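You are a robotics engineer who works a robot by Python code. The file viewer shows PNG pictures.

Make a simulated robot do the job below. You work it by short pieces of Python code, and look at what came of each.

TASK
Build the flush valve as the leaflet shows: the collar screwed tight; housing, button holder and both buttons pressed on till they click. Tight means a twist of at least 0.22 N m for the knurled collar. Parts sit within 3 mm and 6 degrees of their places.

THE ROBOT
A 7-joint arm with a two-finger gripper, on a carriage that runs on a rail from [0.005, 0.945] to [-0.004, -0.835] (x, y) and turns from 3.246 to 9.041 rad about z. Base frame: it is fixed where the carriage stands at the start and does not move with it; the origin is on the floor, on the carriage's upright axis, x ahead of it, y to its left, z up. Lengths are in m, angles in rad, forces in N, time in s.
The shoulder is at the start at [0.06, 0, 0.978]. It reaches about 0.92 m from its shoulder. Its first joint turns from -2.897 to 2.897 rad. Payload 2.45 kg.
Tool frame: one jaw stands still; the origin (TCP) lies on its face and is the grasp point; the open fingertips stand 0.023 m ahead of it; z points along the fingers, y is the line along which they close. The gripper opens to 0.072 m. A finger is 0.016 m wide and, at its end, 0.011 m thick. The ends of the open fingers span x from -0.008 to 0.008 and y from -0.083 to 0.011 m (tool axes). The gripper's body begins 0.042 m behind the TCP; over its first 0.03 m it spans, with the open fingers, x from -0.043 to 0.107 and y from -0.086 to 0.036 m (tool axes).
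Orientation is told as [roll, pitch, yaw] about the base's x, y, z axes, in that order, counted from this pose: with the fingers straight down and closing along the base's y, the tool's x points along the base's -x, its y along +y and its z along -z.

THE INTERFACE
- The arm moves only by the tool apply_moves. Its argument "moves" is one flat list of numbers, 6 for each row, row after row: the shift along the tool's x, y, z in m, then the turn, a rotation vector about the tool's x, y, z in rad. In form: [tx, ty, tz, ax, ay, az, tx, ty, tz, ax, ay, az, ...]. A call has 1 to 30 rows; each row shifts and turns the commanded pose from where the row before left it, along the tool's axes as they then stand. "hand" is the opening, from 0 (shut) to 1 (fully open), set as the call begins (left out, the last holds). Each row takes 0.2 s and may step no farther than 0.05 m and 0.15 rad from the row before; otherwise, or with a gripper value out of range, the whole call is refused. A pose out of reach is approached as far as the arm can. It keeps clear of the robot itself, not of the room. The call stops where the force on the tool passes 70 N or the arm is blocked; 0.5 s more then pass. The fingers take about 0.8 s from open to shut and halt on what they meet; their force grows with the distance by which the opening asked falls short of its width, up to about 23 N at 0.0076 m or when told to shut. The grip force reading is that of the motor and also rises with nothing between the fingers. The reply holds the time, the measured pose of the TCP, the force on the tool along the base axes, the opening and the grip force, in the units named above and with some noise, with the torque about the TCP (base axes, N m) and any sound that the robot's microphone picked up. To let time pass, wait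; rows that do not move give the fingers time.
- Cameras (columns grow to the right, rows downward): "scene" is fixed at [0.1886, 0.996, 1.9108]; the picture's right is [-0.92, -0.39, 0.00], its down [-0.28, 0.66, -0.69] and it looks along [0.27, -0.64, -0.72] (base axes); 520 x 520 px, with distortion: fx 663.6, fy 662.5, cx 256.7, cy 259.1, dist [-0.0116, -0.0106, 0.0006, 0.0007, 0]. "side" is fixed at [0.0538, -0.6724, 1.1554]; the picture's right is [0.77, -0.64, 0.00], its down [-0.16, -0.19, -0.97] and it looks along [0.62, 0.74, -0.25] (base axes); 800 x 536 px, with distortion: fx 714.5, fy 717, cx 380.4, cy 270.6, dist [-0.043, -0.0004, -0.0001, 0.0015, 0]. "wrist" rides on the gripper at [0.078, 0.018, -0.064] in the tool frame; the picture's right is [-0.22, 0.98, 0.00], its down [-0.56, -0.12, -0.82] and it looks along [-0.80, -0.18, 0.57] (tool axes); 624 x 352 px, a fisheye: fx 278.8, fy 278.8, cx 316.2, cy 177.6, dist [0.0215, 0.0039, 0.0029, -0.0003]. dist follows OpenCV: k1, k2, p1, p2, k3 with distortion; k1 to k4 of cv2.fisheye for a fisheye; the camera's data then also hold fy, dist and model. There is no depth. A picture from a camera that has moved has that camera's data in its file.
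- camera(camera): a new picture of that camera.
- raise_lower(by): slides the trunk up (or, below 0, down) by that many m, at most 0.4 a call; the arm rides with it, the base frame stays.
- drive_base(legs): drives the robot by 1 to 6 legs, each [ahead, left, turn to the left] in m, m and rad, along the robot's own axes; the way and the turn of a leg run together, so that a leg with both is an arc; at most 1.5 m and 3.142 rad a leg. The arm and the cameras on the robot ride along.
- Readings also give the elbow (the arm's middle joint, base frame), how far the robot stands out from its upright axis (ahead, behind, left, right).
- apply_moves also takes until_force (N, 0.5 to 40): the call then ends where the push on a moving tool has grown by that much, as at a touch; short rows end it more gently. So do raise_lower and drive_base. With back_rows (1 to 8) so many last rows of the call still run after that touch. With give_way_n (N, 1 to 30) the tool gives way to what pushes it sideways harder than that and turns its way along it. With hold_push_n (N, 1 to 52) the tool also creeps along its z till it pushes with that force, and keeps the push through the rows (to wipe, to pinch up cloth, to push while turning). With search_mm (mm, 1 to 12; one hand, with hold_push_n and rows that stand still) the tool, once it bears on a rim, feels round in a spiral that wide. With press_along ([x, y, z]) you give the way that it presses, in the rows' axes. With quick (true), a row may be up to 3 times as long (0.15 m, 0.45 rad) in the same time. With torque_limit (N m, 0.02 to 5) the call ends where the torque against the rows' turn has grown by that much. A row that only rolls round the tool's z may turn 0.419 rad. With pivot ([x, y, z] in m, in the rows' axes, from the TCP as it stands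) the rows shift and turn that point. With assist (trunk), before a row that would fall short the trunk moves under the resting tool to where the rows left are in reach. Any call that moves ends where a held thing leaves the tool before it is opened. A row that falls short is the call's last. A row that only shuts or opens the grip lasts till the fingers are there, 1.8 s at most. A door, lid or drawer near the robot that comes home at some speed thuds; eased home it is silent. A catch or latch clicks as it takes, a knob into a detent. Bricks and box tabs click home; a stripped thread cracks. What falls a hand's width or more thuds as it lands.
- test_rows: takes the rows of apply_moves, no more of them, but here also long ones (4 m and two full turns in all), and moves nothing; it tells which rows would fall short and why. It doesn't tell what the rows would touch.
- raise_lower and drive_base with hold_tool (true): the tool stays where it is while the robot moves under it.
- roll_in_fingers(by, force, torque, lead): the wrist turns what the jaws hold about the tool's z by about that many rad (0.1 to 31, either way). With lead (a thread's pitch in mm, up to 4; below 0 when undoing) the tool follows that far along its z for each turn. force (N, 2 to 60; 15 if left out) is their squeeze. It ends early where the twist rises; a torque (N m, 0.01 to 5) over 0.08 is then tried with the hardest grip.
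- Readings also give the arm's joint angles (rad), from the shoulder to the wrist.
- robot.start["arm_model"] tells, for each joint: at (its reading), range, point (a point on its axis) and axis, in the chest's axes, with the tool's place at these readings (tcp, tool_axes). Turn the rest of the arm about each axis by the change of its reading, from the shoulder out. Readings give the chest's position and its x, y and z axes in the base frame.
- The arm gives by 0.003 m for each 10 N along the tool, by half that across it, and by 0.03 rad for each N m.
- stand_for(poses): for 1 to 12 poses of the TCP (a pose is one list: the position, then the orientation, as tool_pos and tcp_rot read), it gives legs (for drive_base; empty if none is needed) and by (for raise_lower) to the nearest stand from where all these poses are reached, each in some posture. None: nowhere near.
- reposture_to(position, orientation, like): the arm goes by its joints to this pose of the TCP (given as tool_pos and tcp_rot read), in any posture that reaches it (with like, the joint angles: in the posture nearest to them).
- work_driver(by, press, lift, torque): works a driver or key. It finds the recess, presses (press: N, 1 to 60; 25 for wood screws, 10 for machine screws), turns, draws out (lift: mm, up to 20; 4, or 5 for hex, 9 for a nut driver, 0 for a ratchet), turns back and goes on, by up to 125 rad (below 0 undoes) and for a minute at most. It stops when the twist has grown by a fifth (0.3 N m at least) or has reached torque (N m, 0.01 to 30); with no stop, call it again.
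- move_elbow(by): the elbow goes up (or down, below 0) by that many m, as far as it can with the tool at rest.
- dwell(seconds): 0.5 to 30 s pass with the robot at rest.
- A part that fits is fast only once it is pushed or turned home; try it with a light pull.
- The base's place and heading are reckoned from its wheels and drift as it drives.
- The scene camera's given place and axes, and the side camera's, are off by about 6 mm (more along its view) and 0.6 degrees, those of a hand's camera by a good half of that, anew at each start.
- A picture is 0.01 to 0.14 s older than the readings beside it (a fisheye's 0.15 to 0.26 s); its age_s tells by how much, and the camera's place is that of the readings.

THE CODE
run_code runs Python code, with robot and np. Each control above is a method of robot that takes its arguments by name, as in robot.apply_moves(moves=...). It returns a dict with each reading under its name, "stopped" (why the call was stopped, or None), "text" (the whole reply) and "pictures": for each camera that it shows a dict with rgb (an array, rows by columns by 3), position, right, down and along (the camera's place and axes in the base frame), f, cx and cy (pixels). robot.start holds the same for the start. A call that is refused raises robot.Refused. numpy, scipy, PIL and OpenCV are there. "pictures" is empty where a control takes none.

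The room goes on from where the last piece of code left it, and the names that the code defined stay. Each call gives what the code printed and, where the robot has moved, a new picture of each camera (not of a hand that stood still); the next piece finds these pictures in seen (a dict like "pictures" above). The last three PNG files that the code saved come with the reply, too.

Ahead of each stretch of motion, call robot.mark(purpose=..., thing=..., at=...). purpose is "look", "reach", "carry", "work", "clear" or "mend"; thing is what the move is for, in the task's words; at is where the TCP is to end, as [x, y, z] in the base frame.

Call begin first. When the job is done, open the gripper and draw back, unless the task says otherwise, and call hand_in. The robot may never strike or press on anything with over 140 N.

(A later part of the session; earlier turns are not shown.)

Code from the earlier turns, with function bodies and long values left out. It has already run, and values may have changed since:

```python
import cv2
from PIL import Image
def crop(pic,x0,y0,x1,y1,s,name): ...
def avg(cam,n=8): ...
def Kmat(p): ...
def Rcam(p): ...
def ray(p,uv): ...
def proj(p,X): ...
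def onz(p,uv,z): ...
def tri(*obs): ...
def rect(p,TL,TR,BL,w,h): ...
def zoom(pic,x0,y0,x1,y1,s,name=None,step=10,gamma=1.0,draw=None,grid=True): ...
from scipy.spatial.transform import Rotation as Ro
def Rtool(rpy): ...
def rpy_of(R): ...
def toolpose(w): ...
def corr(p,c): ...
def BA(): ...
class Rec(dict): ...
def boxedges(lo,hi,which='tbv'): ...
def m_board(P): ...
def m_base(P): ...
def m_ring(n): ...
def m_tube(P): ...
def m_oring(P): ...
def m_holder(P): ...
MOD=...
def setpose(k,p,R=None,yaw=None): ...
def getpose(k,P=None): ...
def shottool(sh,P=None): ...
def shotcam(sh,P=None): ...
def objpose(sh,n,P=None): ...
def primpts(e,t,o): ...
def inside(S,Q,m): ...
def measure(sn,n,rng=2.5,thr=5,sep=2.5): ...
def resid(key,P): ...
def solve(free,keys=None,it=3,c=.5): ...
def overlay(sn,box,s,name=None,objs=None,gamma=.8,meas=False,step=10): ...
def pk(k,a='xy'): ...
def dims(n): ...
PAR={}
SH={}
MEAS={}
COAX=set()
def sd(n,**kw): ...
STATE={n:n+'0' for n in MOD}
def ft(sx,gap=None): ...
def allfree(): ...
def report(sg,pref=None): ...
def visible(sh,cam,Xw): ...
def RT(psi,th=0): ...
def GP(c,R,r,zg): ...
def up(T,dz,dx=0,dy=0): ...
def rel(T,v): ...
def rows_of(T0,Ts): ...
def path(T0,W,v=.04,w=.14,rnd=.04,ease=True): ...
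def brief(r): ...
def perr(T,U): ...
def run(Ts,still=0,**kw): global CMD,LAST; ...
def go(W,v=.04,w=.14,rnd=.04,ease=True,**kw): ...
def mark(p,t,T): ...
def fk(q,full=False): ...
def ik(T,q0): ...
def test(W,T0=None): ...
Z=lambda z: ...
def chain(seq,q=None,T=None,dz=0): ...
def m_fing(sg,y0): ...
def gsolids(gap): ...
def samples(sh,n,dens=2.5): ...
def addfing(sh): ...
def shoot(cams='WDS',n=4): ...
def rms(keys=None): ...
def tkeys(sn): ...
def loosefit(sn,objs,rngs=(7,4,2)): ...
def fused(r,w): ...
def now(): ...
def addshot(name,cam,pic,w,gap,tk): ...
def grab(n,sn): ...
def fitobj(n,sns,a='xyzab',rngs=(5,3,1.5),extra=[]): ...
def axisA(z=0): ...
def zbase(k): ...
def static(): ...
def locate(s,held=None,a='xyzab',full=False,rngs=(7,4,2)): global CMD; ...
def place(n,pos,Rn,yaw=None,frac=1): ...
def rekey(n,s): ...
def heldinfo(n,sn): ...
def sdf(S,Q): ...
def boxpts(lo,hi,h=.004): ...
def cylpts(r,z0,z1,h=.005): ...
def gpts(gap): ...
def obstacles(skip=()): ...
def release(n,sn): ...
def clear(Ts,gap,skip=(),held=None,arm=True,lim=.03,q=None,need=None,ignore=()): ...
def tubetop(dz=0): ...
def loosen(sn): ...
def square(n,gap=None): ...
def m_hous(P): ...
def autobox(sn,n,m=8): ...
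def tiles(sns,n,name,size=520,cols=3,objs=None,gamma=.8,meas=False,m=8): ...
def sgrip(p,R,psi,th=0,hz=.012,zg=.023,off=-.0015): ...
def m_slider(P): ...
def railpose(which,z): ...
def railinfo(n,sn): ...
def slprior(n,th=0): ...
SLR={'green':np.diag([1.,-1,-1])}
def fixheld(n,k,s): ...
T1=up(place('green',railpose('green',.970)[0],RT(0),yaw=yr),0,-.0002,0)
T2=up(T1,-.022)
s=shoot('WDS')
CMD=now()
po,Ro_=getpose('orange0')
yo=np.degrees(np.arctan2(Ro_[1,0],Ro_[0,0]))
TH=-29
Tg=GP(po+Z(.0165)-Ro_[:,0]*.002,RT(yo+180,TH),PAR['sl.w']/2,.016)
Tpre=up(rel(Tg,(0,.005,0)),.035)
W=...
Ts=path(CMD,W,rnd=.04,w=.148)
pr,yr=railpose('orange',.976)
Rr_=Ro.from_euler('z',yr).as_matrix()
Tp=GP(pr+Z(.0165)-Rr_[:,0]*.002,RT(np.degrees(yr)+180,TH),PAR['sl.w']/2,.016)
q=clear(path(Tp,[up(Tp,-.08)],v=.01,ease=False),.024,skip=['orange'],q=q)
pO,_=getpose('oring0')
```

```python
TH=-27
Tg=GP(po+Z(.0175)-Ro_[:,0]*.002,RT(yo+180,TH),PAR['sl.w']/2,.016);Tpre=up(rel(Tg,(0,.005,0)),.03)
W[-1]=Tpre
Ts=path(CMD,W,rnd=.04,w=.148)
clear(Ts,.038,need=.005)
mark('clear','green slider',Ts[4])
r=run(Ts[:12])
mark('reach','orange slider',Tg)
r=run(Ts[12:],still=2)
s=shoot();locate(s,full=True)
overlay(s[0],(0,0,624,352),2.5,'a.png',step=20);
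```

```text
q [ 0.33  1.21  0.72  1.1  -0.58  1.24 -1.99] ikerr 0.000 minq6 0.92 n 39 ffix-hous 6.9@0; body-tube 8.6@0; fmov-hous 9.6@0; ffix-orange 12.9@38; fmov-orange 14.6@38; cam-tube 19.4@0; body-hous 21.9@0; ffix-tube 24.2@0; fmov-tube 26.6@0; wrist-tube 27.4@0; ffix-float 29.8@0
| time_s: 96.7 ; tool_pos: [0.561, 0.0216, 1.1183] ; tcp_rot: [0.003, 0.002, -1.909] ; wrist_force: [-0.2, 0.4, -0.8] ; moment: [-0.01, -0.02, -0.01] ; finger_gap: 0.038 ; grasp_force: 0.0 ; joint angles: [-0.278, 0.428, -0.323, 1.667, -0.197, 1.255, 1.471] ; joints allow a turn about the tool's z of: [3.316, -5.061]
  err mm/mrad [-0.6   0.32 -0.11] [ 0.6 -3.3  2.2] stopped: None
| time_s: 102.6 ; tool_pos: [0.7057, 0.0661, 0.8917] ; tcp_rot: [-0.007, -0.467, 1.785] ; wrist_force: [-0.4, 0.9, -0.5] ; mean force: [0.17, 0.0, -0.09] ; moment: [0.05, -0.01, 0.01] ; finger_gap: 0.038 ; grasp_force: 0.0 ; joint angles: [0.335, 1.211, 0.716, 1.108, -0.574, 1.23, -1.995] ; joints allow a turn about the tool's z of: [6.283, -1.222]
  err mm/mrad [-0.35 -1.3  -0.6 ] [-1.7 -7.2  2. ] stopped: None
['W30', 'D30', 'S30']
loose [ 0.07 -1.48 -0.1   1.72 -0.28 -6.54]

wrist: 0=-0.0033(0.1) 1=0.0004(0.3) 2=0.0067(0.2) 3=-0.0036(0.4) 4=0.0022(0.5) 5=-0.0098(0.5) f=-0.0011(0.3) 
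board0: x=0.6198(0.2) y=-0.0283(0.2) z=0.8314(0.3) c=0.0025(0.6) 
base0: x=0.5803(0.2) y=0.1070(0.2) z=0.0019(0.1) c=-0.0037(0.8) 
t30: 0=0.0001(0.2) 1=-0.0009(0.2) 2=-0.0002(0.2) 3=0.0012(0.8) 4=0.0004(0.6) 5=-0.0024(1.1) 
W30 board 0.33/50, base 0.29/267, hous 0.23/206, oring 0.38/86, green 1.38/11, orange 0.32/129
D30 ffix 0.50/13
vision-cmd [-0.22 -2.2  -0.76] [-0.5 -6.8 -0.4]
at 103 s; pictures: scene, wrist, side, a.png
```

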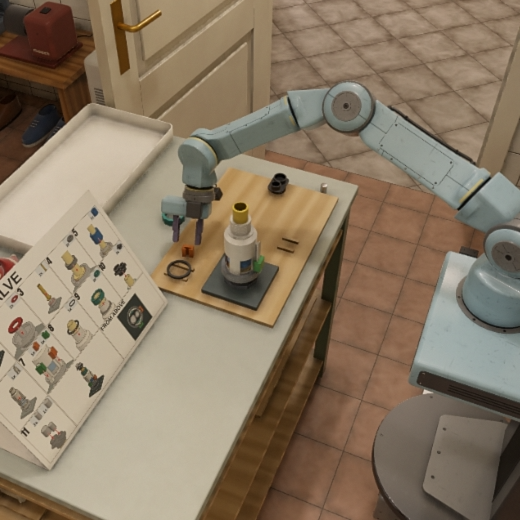

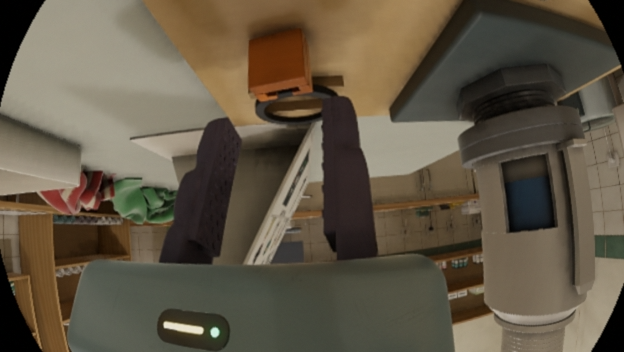

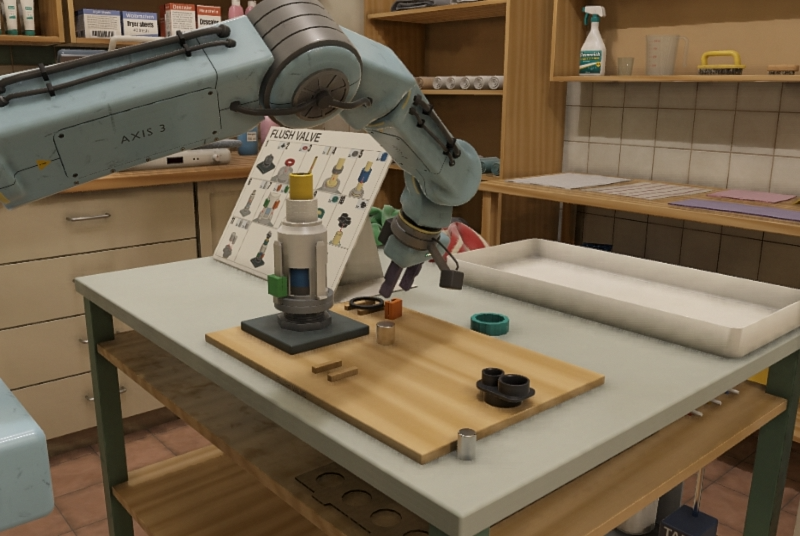

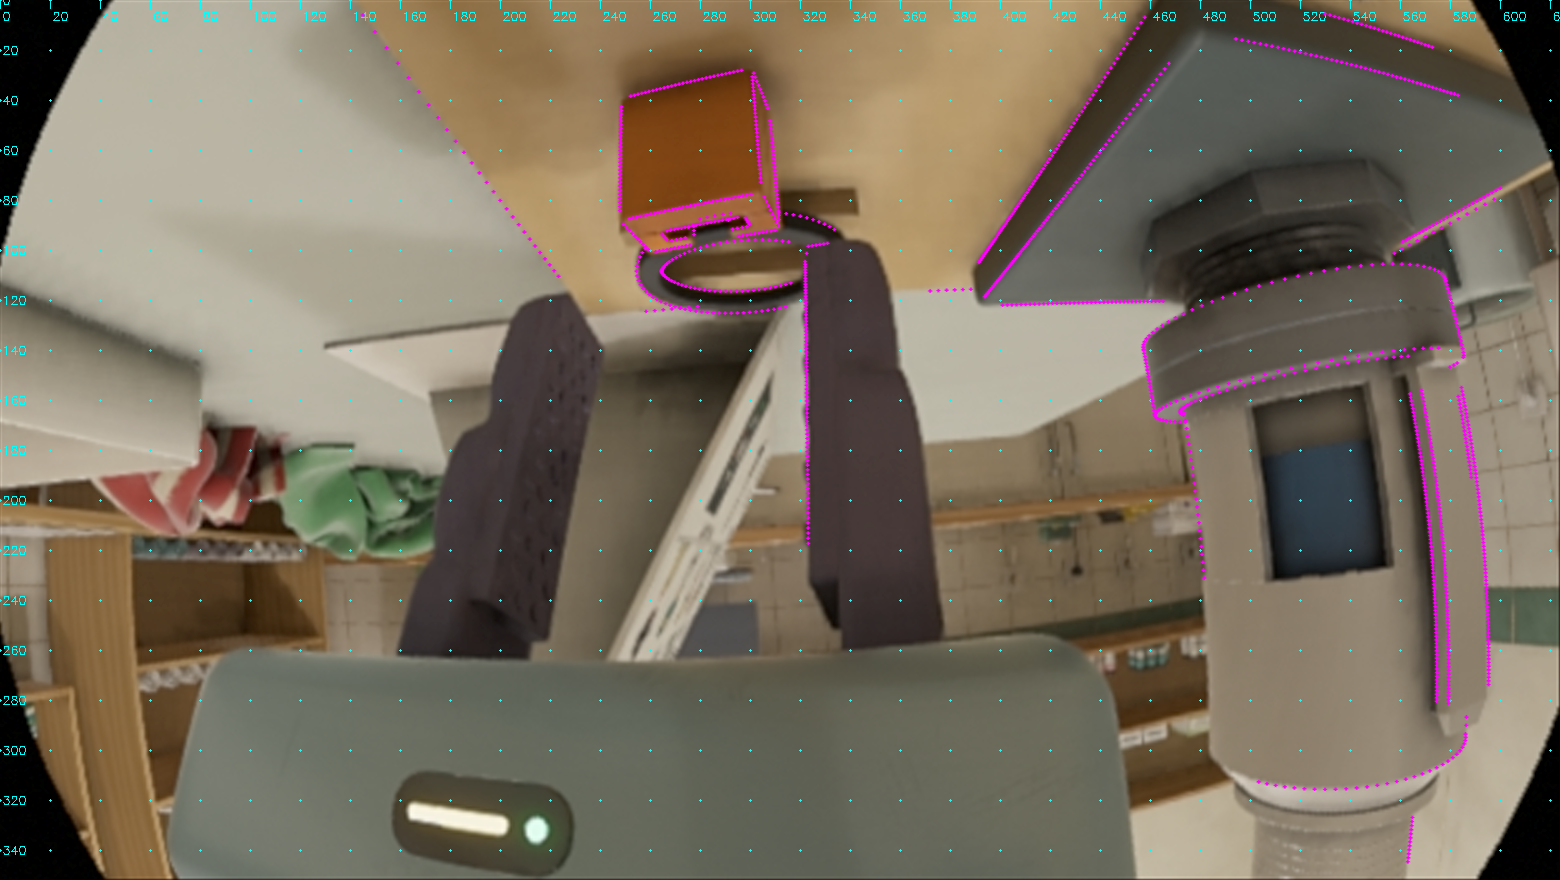

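```python
po,Ro_=getpose('orange0');yo=np.degrees(np.arctan2(Ro_[1,0],Ro_[0,0]));print(po,yo,getpose('housP'),[PAR['hous.'+k] for k in('r1','r2','wh')])
Tg=GP(po+Z(.0175)-Ro_[:,0]*.003,RT(yo+180,TH),PAR['sl.w']/2,.016)
Ts=path(CMD,[rel(Tg,(0,.004,-.003)),rel(Tg,(0,.001,0))],v=.018,rnd=.005)
clear(Ts,.038,need=0)
r=run(Ts)
r=run([CMD,rel(Tg,(0,-.0002,0))],still=3,hand=0)
SLR['orange']=RT(180,TH).T
s=shoot('WD');grab('orange',s[0]);rekey('orange',s);slprior('orange');locate(s,'orange',a='xyzabc')
overlay(s[0],(180,50,400,200),6,'a.png',step=20);
pr,yr=railpose('orange',.974)
T=place('orange',pr+[0,-.001,0],RT(270,TH),yaw=yr)
Ts=path(CMD,[up(CMD,.06),up(T,.03,.03,-.035),up(T,.008,0,-.006),T],rnd=.05)
clear(Ts,.024,held='orange')
```

```text
[0.7211 0.0804 0.8314] 101.92137038979575 (array([0.5802, 0.107 , 0.882 ]), array([[-1.    ,  0.0006,  0.0008],
       [-0.0006, -1.    , -0.0022],
       [ 0.0008, -0.0022,  1.    ]])) [np.float64(0.0383416195559969), np.float64(0.04147757399797639), np.float64(0.014842435000870796)]
q [ 0.32  1.27  0.7   1.07 -0.58  1.22 -2.  ] ikerr 0.000 minq6 1.21 n 4 ffix-orange 1.0@3; ffix-board 7.6@3; fmov-board 7.6@3; fmov-orange 8.7@1; ffix-table 18.7@3; fmov-table 18.7@3; fmov-oring 26.5@3; ffix-oring 26.6@3
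| time_s: 103.9 ; tool_pos: [0.7095, 0.0684, 0.8645] ; tcp_rot: [0.001, -0.467, 1.78] ; wrist_force: [-0.2, -0.2, -0.3] ; moment: [0.01, -0.02, -0.02] ; finger_gap: 0.038 ; grasp_force: 0.2 ; joint angles: [0.316, 1.264, 0.702, 1.068, -0.581, 1.22, -2.0] ; joints allow a turn about the tool's z of: [6.283, -1.222]
  err mm/mrad [-1.17  1.02  1.8 ] [-4.2  0.7  1.7] stopped: None
| time_s: 105.4 ; tool_pos: [0.7118, 0.0671, 0.8658] ; tcp_rot: [0.001, -0.467, 1.78] ; wrist_force: [-0.3, -1.2, -0.2] ; mean force: [0.2, 0.03, -0.08] ; moment: [-0.03, 0.0, -0.04] ; finger_gap: 0.0242 ; grasp_force: 23.0 ; joint angles: [0.311, 1.269, 0.7, 1.052, -0.583, 1.23, -2.007] ; joints allow a turn about the tool's z of: [6.283, -1.047]
  err mm/mrad [0.36 0.09 2.48] [-3.9 -0.2  1.7] stopped: None
['W31', 'D31']
loose [ 0.02 -0.02 -0.48 -3.41 -2.37 -5.8 ]
orangeH31 [ 0.0059 -0.0125  0.0341] axis [-0.4407  0.0054 -0.8976] x [-0.8977  0.0019  0.4407] sd [0.28 0.16 0.26 4.39 6.12 7.31]
W31 orange 0.17/68
D31 orange 0.13/11

t31: 0=0.0001(0.1) 1=0.0001(0.1) 2=-0.0005(0.0) 3=-0.0035(0.6) 4=-0.0011(0.6) 5=-0.0039(0.9) 
W31 board 0.31/42, base 0.46/227, hous 0.19/112, oring 0.78/28, bigb 0.32/45, orange 0.17/68
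D31 ffix 0.31/13, orange 0.14/11
vision-cmd [0.44 0.18 1.93] [-7.4 -1.3 -2.1]
held vs axis [141.87 -26.73 832.02] [-0.0035 -0.0082  1.    ] yaw 101.9090604581256
q [ 0.59  0.75  0.81  1.79 -0.32  0.88 -1.68] ikerr 0.000 minq6 0.88 n 10 held-hous 2.6@9; fmov-hous 11.0@9; ffix-hous 11.2@9; held-board 14.7@0; held-tube 20.7@9; fmov-tube 21.9@9; ffix-tube 22.1@9; held-oring 23.4@0; fmov-board 23.7@0; ffix-board 23.8@0; held-table 25.8@0; held-float 26.2@9; fmov-oring 29.8@0
at 105 s; pictures: scene, wrist, side, a.png
```

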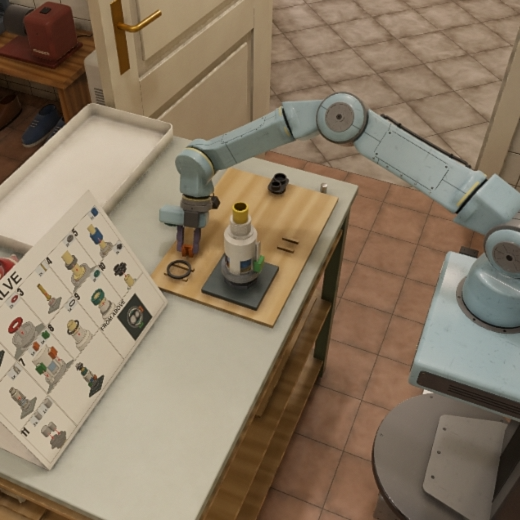

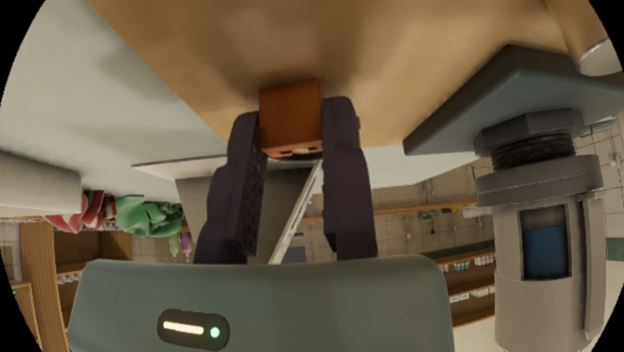

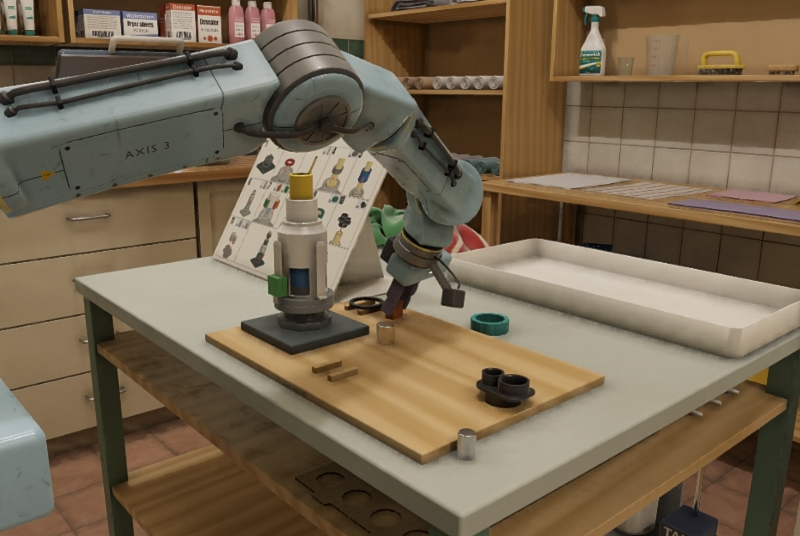

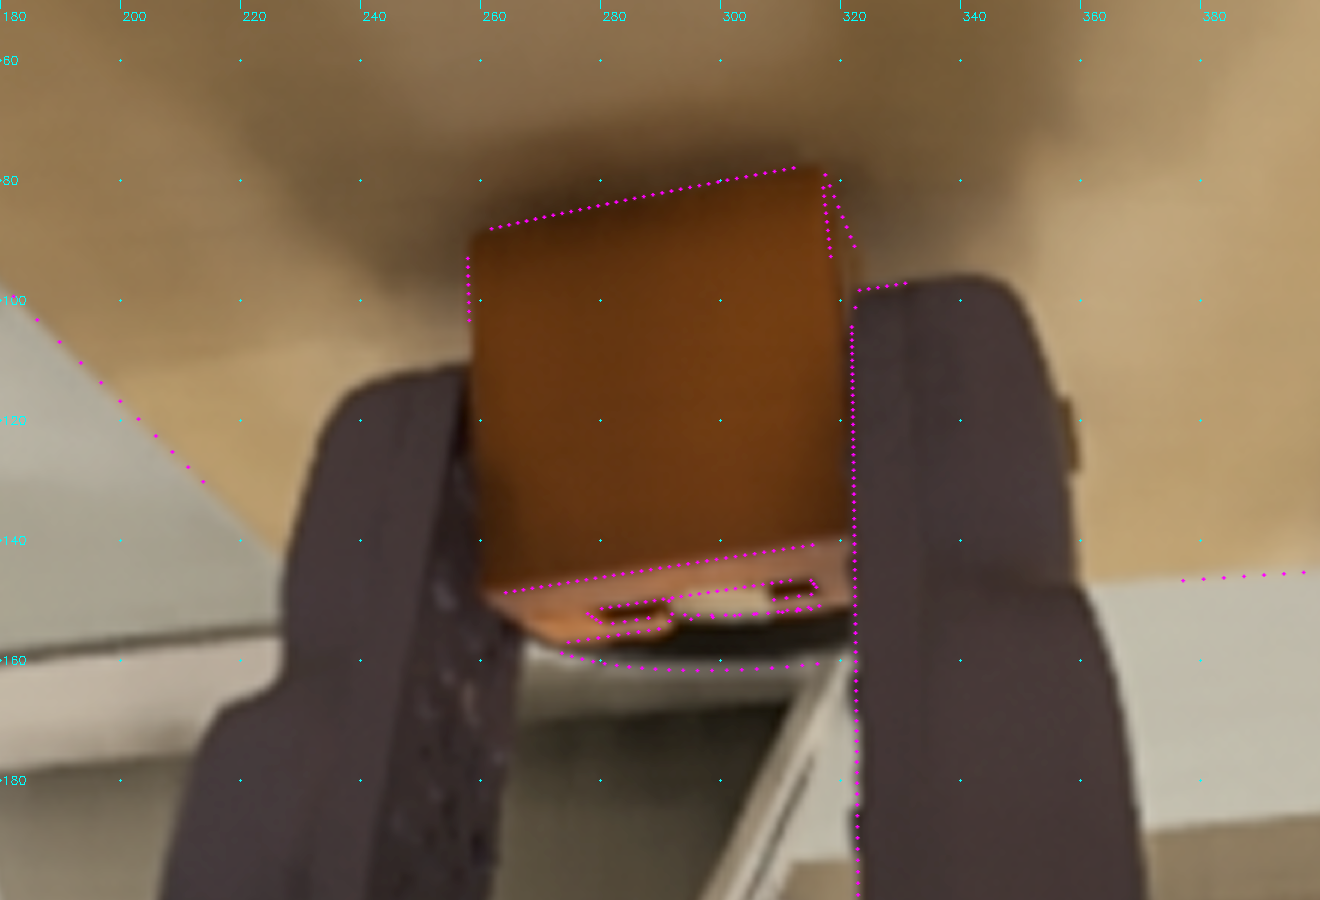

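```python
T=place('orange',pr+[0,-.0015,.001],RT(270,TH),yaw=yr,frac=.7)
Ts=path(CMD,[up(CMD,.06),up(T,.03,.03,-.035),up(T,.008,0,-.006),T],rnd=.05)
mark('carry','orange slider',up(T,-.08))
r=run(Ts,still=2)
s=shoot();rekey('orange',s);slprior('orange');locate(s,'orange',a='xyzabc',full=True);railinfo('orange',s[0]);print(getpose(STATE['orange'])[0])
overlay(s[0],(150,0,450,260),5,'a.png',step=20);tiles(s[1:2],'orange','b.png',size=800,cols=1,m=22,objs=['orange','hous'])
```

```text
| time_s: 107.9 ; tool_pos: [0.5681, 0.0535, 1.0073] ; tcp_rot: [0.012, -0.461, 1.573] ; wrist_force: [-0.2, -0.1, 0.6] ; mean force: [0.11, 0.1, -0.11] ; moment: [0.01, -0.01, 0.02] ; finger_gap: 0.0242 ; grasp_force: 22.5 ; joint angles: [0.593, 0.754, 0.812, 1.787, -0.321, 0.894, -1.691] ; joints allow a turn about the tool's z of: [6.283, -1.745]
  err mm/mrad [-0.03  0.49 -0.94] [0.2 6.7 8.1] stopped: None
['W32', 'D32', 'S32']
loose [-0.23  0.03  0.23 -3.07  0.02 -2.14]
orangeH32 [ 0.0065 -0.0122  0.0336] axis [-0.463   0.0056 -0.8864] x [-0.8864 -0.0002  0.463 ] sd [0.22 0.13 0.23 5.17 9.   7.27]
W32 orange 0.23/65
D32 orange 0.15/12
S32 orange 1.04/1

wrist: 0=-0.0032(0.1) 1=0.0005(0.2) 2=0.0068(0.2) 3=-0.0035(0.4) 4=0.0020(0.5) 5=-0.0097(0.4) f=-0.0011(0.3) 
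board0: x=0.6198(0.1) y=-0.0283(0.2) z=0.8315(0.3) c=0.0024(0.6) 
base0: x=0.5803(0.2) y=0.1070(0.2) z=0.0017(0.1) c=-0.0039(0.8) 
t32: 0=-0.0002(0.2) 1=-0.0001(0.2) 2=0.0001(0.2) 3=-0.0016(1.1) 4=-0.0000(0.7) 5=-0.0016(1.2) 
W32 board 0.09/68, base 0.12/20, tube 0.38/7, hous 0.43/172, oring 0.24/98, green 0.22/31, orange 0.21/65
D32 ffix 0.17/16, orange 0.12/12
S32 orange 1.04/1
vision-cmd [-0.23  0.36 -0.81] [-1.3  6.6  6.5]
held vs axis [ -0.84 -43.8  974.28] [0.0052 0.0216 0.9998] yaw 90.28572776887312
slider - rail mm [-0.9  -1.87] z 0.9743 axis [0.0052 0.0216 0.9998] dyaw 0.17
[ 0.0065 -0.0122  0.0336]
at 108 s; pictures: scene, wrist, side, a.png, b.png
```

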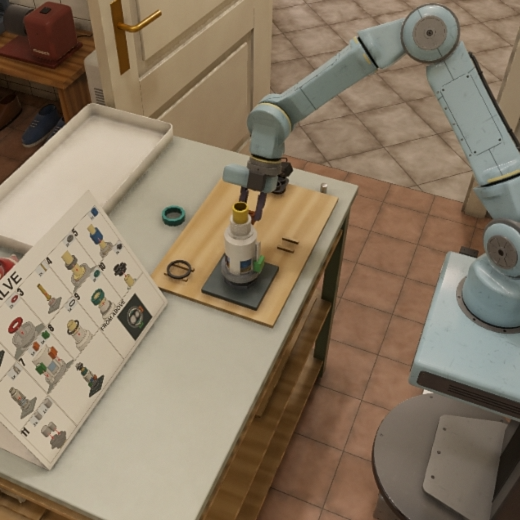

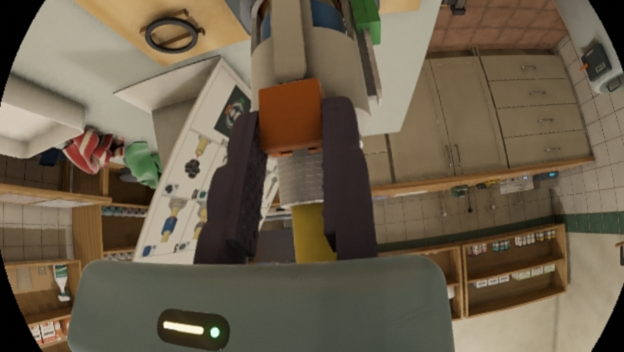

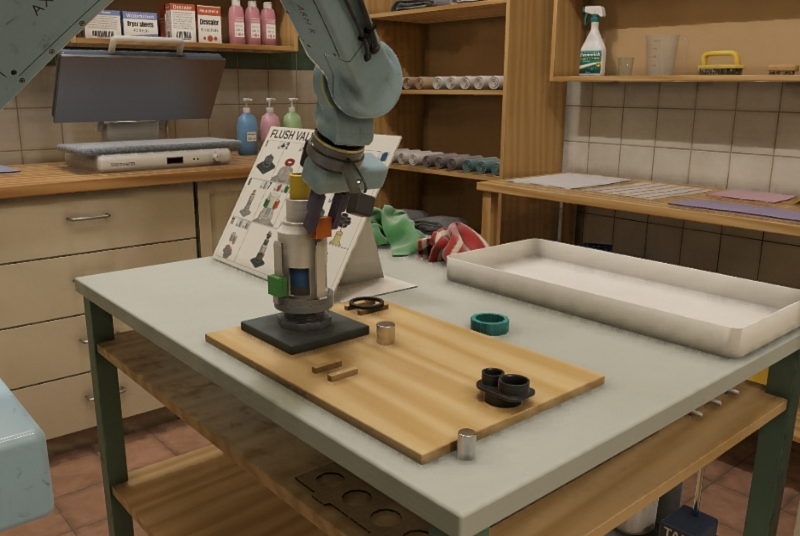

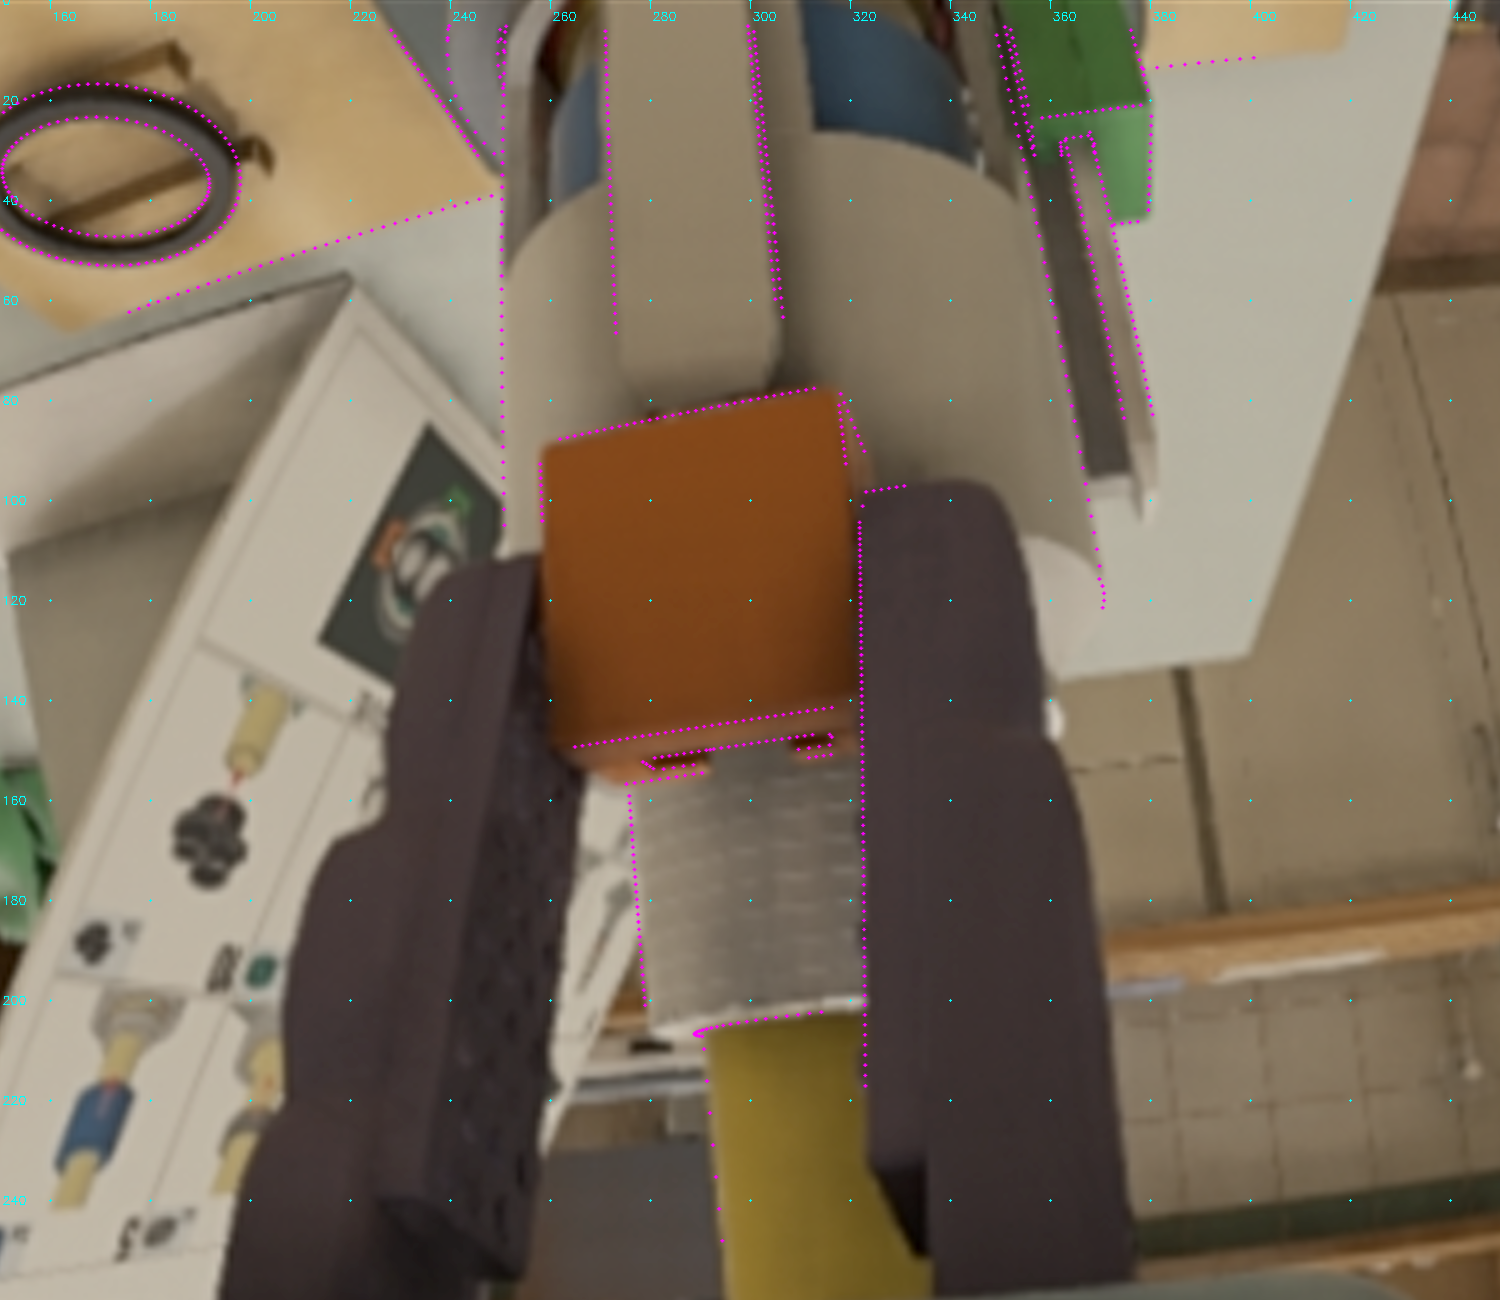

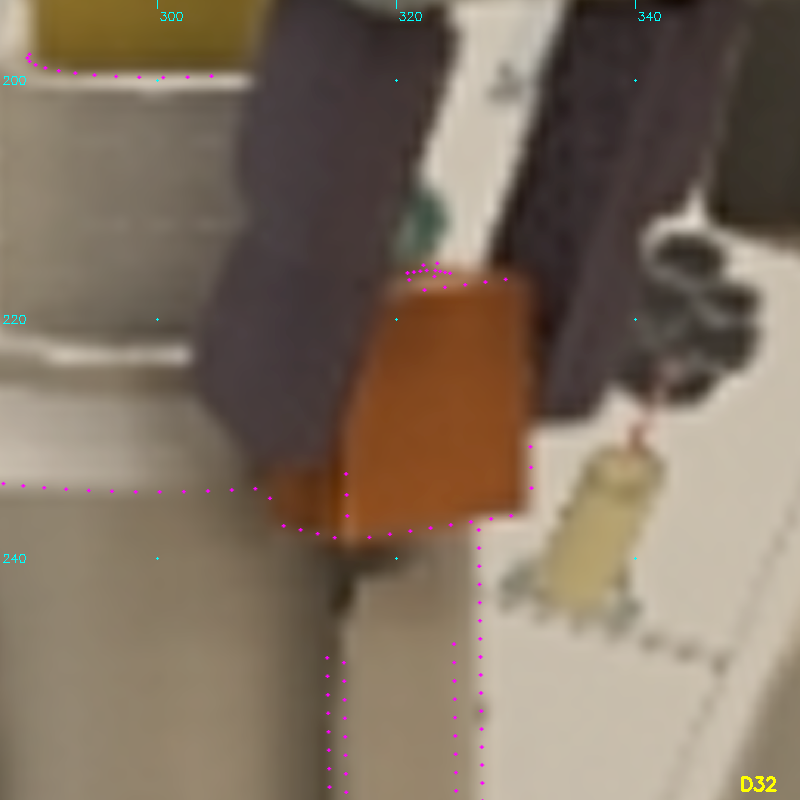

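```python
T1=place('orange',railpose('orange',.971)[0]+[0,-.0006,0],RT(270,TH),yaw=yr,frac=.3);T2=up(T1,.8955-.971)
clear([T2],.024,arm=False,lim=.015)
r=run([T1,up(T1,-.002),up(T1,-.005),up(T1,-.008)]+path(up(T1,-.008),[T2],v=.005,ease=False),until_force=6)
s=shoot('WD');locate(s);railinfo('orange',s[0])
overlay(s[0],(150,0,450,260),4,'a.png',step=20);
```

```text
q [ 0.59  0.75  0.81  1.79 -0.32  0.89 -1.69] ikerr 0.000 minq6 9.00 n 1 fmov-hous 3.1@0; ffix-hous 3.1@0; ffix-float 9.4@0; fmov-float 9.5@0; box-hous 11.0@0; fmov-ring 14.1@0; ffix-ring 14.4@0
| time_s: 111.9 ; tool_pos: [0.5692, 0.0543, 0.928] ; tcp_rot: [-0.005, -0.472, 1.572] ; wrist_force: [0.3, 0.9, -0.4] ; moment: [0.0, 0.02, -0.01] ; finger_gap: 0.0242 ; grasp_force: 22.9 ; joint angles: [0.559, 0.888, 0.749, 1.831, -0.323, 0.688, -1.651] ; joints allow a turn about the tool's z of: [6.283, -1.92]
  err mm/mrad [ 0.73  0.16 -0.24] [-0.3 -5.2 -2.3] stopped: None
['W33', 'D33']
loose [ 0.13 -0.02  1.53  0.65  1.11  0.71]

t33: 0=0.0001(0.1) 1=-0.0001(0.1) 2=0.0015(0.1) 3=0.0011(1.0) 4=0.0010(0.4) 5=0.0007(1.0) 
W33 board 0.25/83, base 0.18/156, hous 0.35/128, oring 0.27/97, green 0.29/42
D33 ffix 0.27/13
vision-cmd [0.86 0.1  1.24] [ 0.8 -4.2 -1.6]
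slider - rail mm [ 1.1  -0.63] z 0.8968 axis [-0.0078  0.0061  1.    ] dyaw -0.18
at 112 s; pictures: scene, wrist, side, a.png
```

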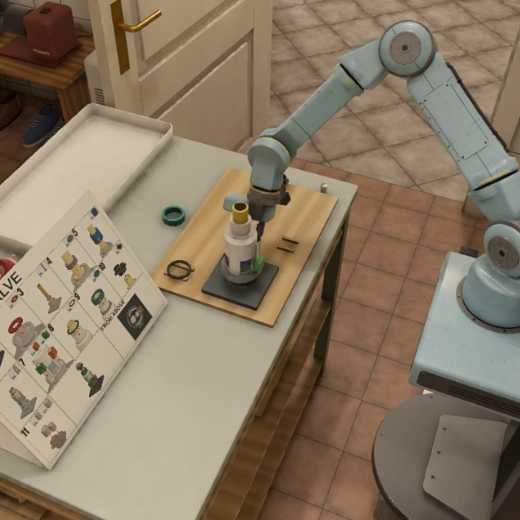

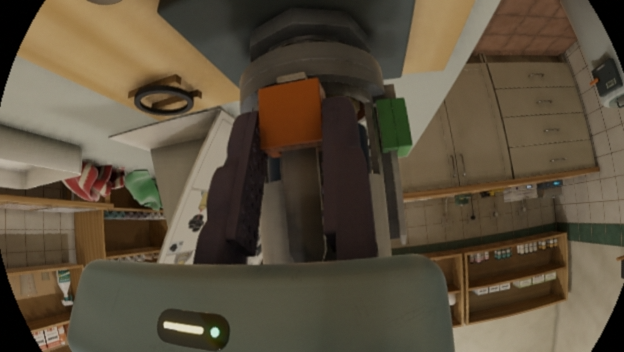

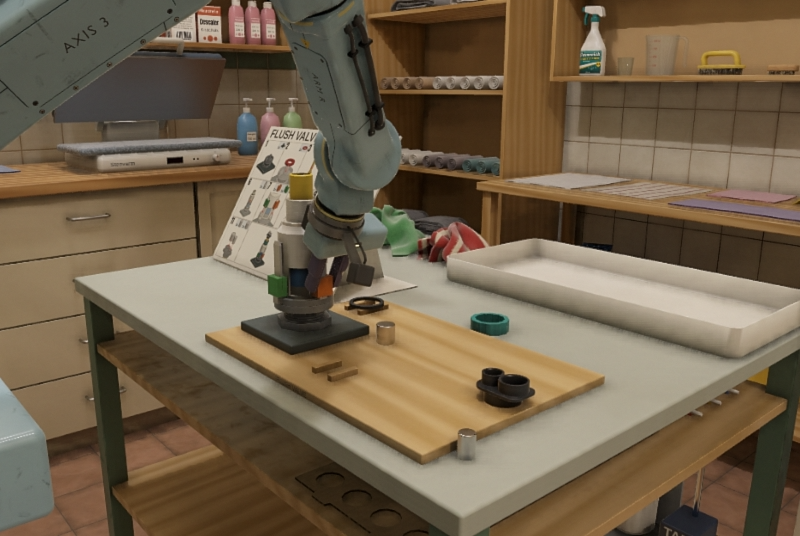

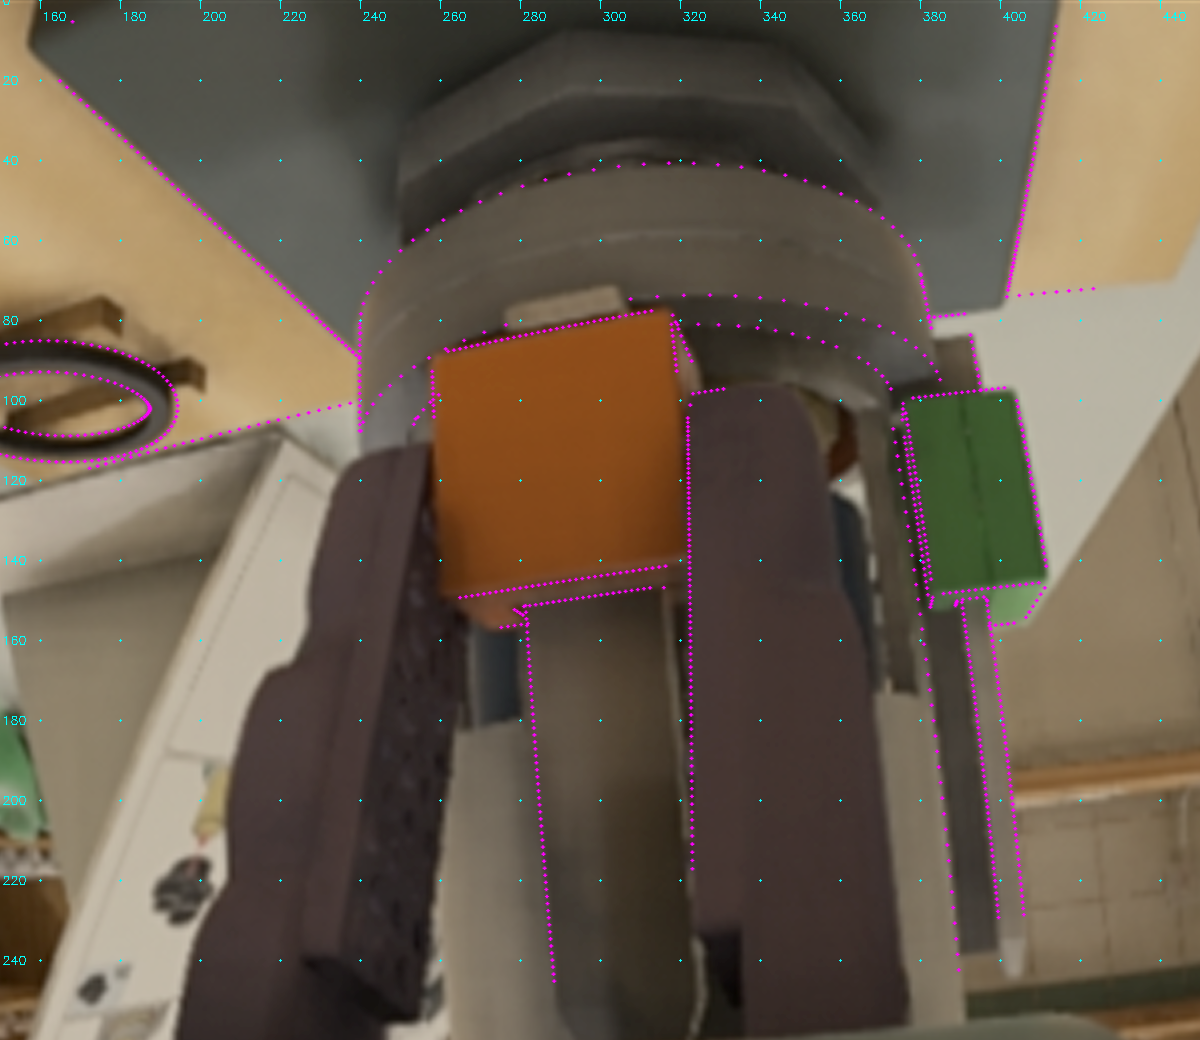

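```python
pr,yr=railpose('orange',.8819+.012);setpose('orangeP',pr-axisA(PAR['board0:z']),yaw=yr);COAX.add('orangeP');STATE['orange']='orangeP'
def topview(sn,c,z,w=.05,n=600):
    u,v=np.meshgrid(np.linspace(-w,w,n),np.linspace(w,-w,n));X=np.c_[c[0]+u.ravel(),c[1]+v.ravel(),np.full(n*n,z)]
    uv=proj(shotcam(sn),X).reshape(n,n,2).astype(np.float32);im=cv2.remap(SH[sn]['pic']['rgb'],uv[...,0],uv[...,1],cv2.INTER_CUBIC)
    for a in np.arange(-w,w+1e-6,.01):
        for b in np.arange(-w,w+1e-6,.01): cv2.circle(im,(int((a+w)/2/w*n),int((b+w)/2/w*n)),1,(0,255,255),-1)
    return im
pO,_=getpose('oring0');print(pO,PAR['oring.R'],PAR['oring.r'])
Image.fromarray(np.hstack([topview(sn,pO,pO[2]) for sn in('W5','W13')])).save('a.png')
TO=-25
Tg=GP(pO+Z(.003),RT(270,TO),PAR['oring.R']+PAR['oring.r'],.0185);Tpre=up(rel(Tg,(0,.005,0)),.03)
pre=[CMD,rel(CMD,(0,.001,0)),up(rel(CMD,(0,.003,0)),.001,0,-.002)]
W=[up(pre[-1],.02,0,-.035),up(pre[-1],.025,.09,-.035),up(Tpre,.035,.002,-.03),Tpre]
Ts=pre+path(pre[-1],W,rnd=.025,v=.03)
clear(Ts[2:],.04);q=clear(Ts[2:],.067);clear(path(Tpre,[Tg]),.067,q=q)
```

```text
[0.7153 0.1364 0.8394] 0.024273936774534675 0.003123949866876549
q [ 0.26  1.11  0.65  1.32 -0.44  0.91 -1.61] ikerr 0.000 minq6 0.69 n 12 ffix-orange 1.9@0; ffix-hous 5.6@0; fmov-hous 11.3@0; ffix-float 11.8@0; fmov-orange 13.5@0; box-hous 13.7@0; ffix-ring 17.6@0; fmov-float 17.7@0; body-hous 19.0@0; ffix-base 20.2@0; fmov-oring 20.9@11; ffix-oring 22.0@11; fmov-ring 22.5@0; fmov-base 22.5@0; box-tube 23.3@0; ffix-tube 23.6@0; ffix-green 26.0@0; ffix-seal 28.9@0; fmov-tube 29.3@0
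q [ 0.26  1.11  0.65  1.32 -0.44  0.91 -1.61] ikerr 0.000 minq6 0.69 n 12 ffix-orange 1.9@0; ffix-hous 5.6@0; ffix-float 11.8@0; box-hous 13.7@0; ffix-ring 17.6@0; body-hous 19.0@0; ffix-base 20.2@0; ffix-oring 22.0@11; fmov-oring 22.8@11; box-tube 23.3@0; ffix-tube 23.6@0; ffix-green 26.0@0; ffix-seal 28.9@0
q [ 0.24  1.17  0.64  1.29 -0.44  0.89 -1.62] ikerr 0.000 minq6 0.89 n 3 ffix-oring 1.6@2; ffix-board 3.4@2; fmov-board 3.4@2; fmov-oring 12.6@1; cam-bigb 14.0@2; ffix-table 14.5@2; fmov-table 14.5@2; cam-base 26.2@2; forearm-tube 28.2@2; ffix-base 29.3@2; wrist-hous 29.8@0
at 112 s; pictures: a.png
```

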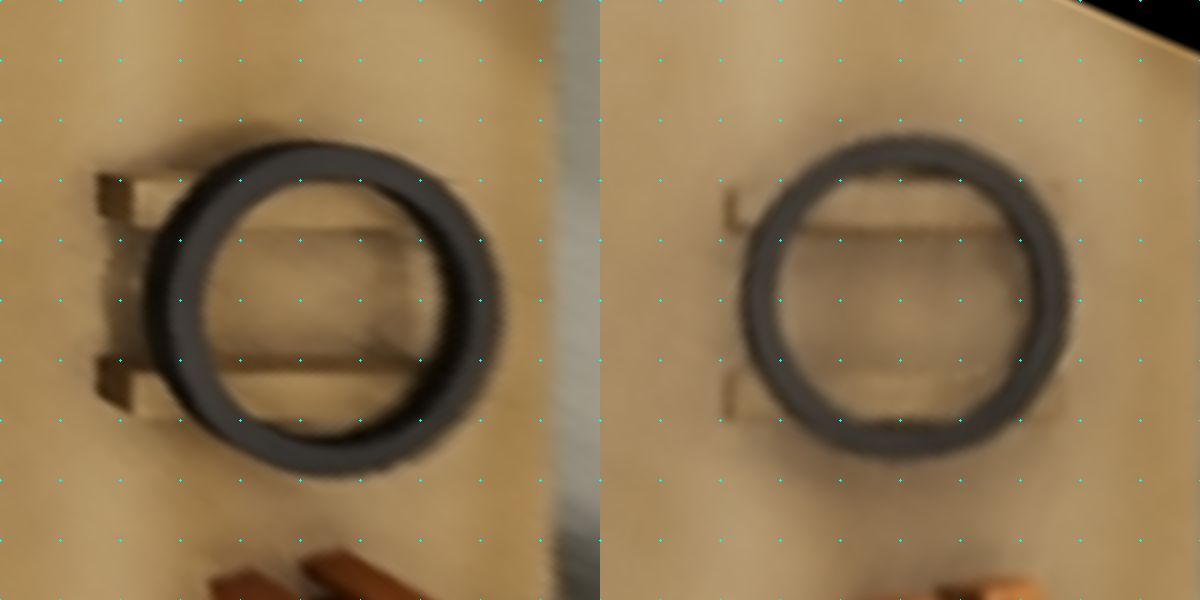

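```python
OS=[k[0] for k in MEAS if k[1]=='oring']
for sn in OS: MEAS.pop((sn,'oring'))
PAR.pop('oring.R');PAR.pop('oring.r');sd('oring',ro=.0268,ri=.0215,h=.0045);MOD['oring']=m_ring('oring')
fitobj('oring',OS,a='xyz',rngs=(2,1.5),extra=['oring.ro','oring.ri','oring.h']);print([PAR['oring.'+k] for k in('ro','ri','h')])
pO,_=getpose('oring0')
Tg=GP(pO+Z(.0025),RT(270,TO),PAR['oring.ro'],.0185);Tpre=up(rel(Tg,(0,.005,0)),.03)
W[-1]=Tpre
Ts=pre+path(pre[-1],W,rnd=.025,v=.03)
mark('clear','orange slider',Ts[4])
r=run(Ts[:5],hand=.067/.072)
mark('reach','black O-ring',Tg)
r=run(Ts[5:],still=2)
s=shoot();locate(s,full=True)
fitobj('orange',s[:2],a='xyz',rngs=(2,1.5));fitobj('green',s[1:],a='xyz',rngs=(2,1.5))
overlay(s[0],(0,0,624,352),2.5,'a.png',step=20);print(r['elbow'])
```

```text
oring0 [0.7154 0.1364 0.8404] axis [0. 0. 1.] x [1. 0. 0.] sd [0.04 0.04 0.05 0.03 0.04 0.06]
D0 oring 0.24/10
W0 oring 0.50/2
W1 oring 0.21/30
W3 oring 0.23/147
W4 oring 0.24/149
W5 oring 0.22/156
W6 oring 0.16/68
W7 oring 0.15/6
W8 oring 0.12/5
W9 oring 0.12/24
W10 oring 0.07/18
W11 oring 0.28/44
W12 oring 0.18/73
W13 oring 0.14/46
W14 oring 0.15/42
W17 oring 0.19/45
W18 oring 0.07/35
W19 oring 0.17/42
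W20 oring 0.22/38
W21 oring 0.11/44
W22 oring 0.18/52
W23 oring 0.16/52
W30 oring 0.33/112
W31 oring 0.19/17
W32 oring 0.23/101
W33 oring 0.25/107
[np.float64(0.02697400918693729), np.float64(0.021712620062003772), np.float64(0.004076546820720183)]
| time_s: 113.8 ; tool_pos: [0.5698, 0.0264, 0.9475] ; tcp_rot: [-0.001, -0.483, 1.567] ; wrist_force: [-0.4, -0.5, 0.3] ; moment: [-0.04, -0.01, -0.01] ; finger_gap: 0.0664 ; grasp_force: 0.0 ; joint angles: [0.634, 0.866, 0.778, 1.815, -0.333, 0.771, -1.717] ; joints allow a turn about the tool's z of: [6.283, -1.745]
  err mm/mrad [0.85 1.9  0.61] [ 8.6  2.3 -3.3] stopped: None
| time_s: 116.0 ; tool_pos: [0.6831, 0.1285, 0.8889] ; tcp_rot: [-0.001, -0.442, 1.573] ; wrist_force: [0.5, 0.1, -0.6] ; mean force: [0.02, 0.36, 0.23] ; moment: [-0.04, 0.03, 0.0] ; finger_gap: 0.0664 ; grasp_force: 0.1 ; joint angles: [0.26, 1.117, 0.654, 1.323, -0.435, 0.909, -1.618] ; joints allow a turn about the tool's z of: [5.934, -1.745]
  err mm/mrad [-0.55 -0.12 -0.97] [ 5.8 -1.5  0.8] stopped: None
['W34', 'D34', 'S34']
loose [-0.09 -0.49 -0.3   1.81  0.08  1.24]

wrist: 0=-0.0032(0.1) 1=0.0004(0.2) 2=0.0067(0.2) 3=-0.0035(0.4) 4=0.0019(0.5) 5=-0.0096(0.4) f=-0.0010(0.3) 
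board0: x=0.6197(0.1) y=-0.0283(0.2) z=0.8314(0.3) c=0.0026(0.6) 
base0: x=0.5803(0.1) y=0.1070(0.2) z=0.0017(0.1) c=-0.0043(0.7) 
t34: 0=-0.0001(0.2) 1=-0.0003(0.2) 2=-0.0004(0.1) 3=0.0009(0.9) 4=-0.0008(0.9) 5=-0.0001(1.4) 
W34 board 0.34/59, base 0.23/184, hous 0.29/23, oring 0.34/236
D34 ffix 0.07/14
vision-cmd [-0.68 -0.45 -1.36] [ 6.7 -2.3  0.7]
orangeP [0.5726 0.0536 0.8958] axis [0. 0. 1.] x [-0.002  1.     0.   ] sd [4.54 6.32 2.34]
D34 orange 0.40/22
greenP [0.5389 0.1076 0.8941] axis [0. 0. 1.] x [ 1.     -0.0071  0.    ] sd [0.26 0.4  0.26]
D34 green 0.15/16
S34 green 0.37/16
[0.4293, -0.0751, 1.2177]
at 116 s; pictures: scene, wrist, side, a.png
```

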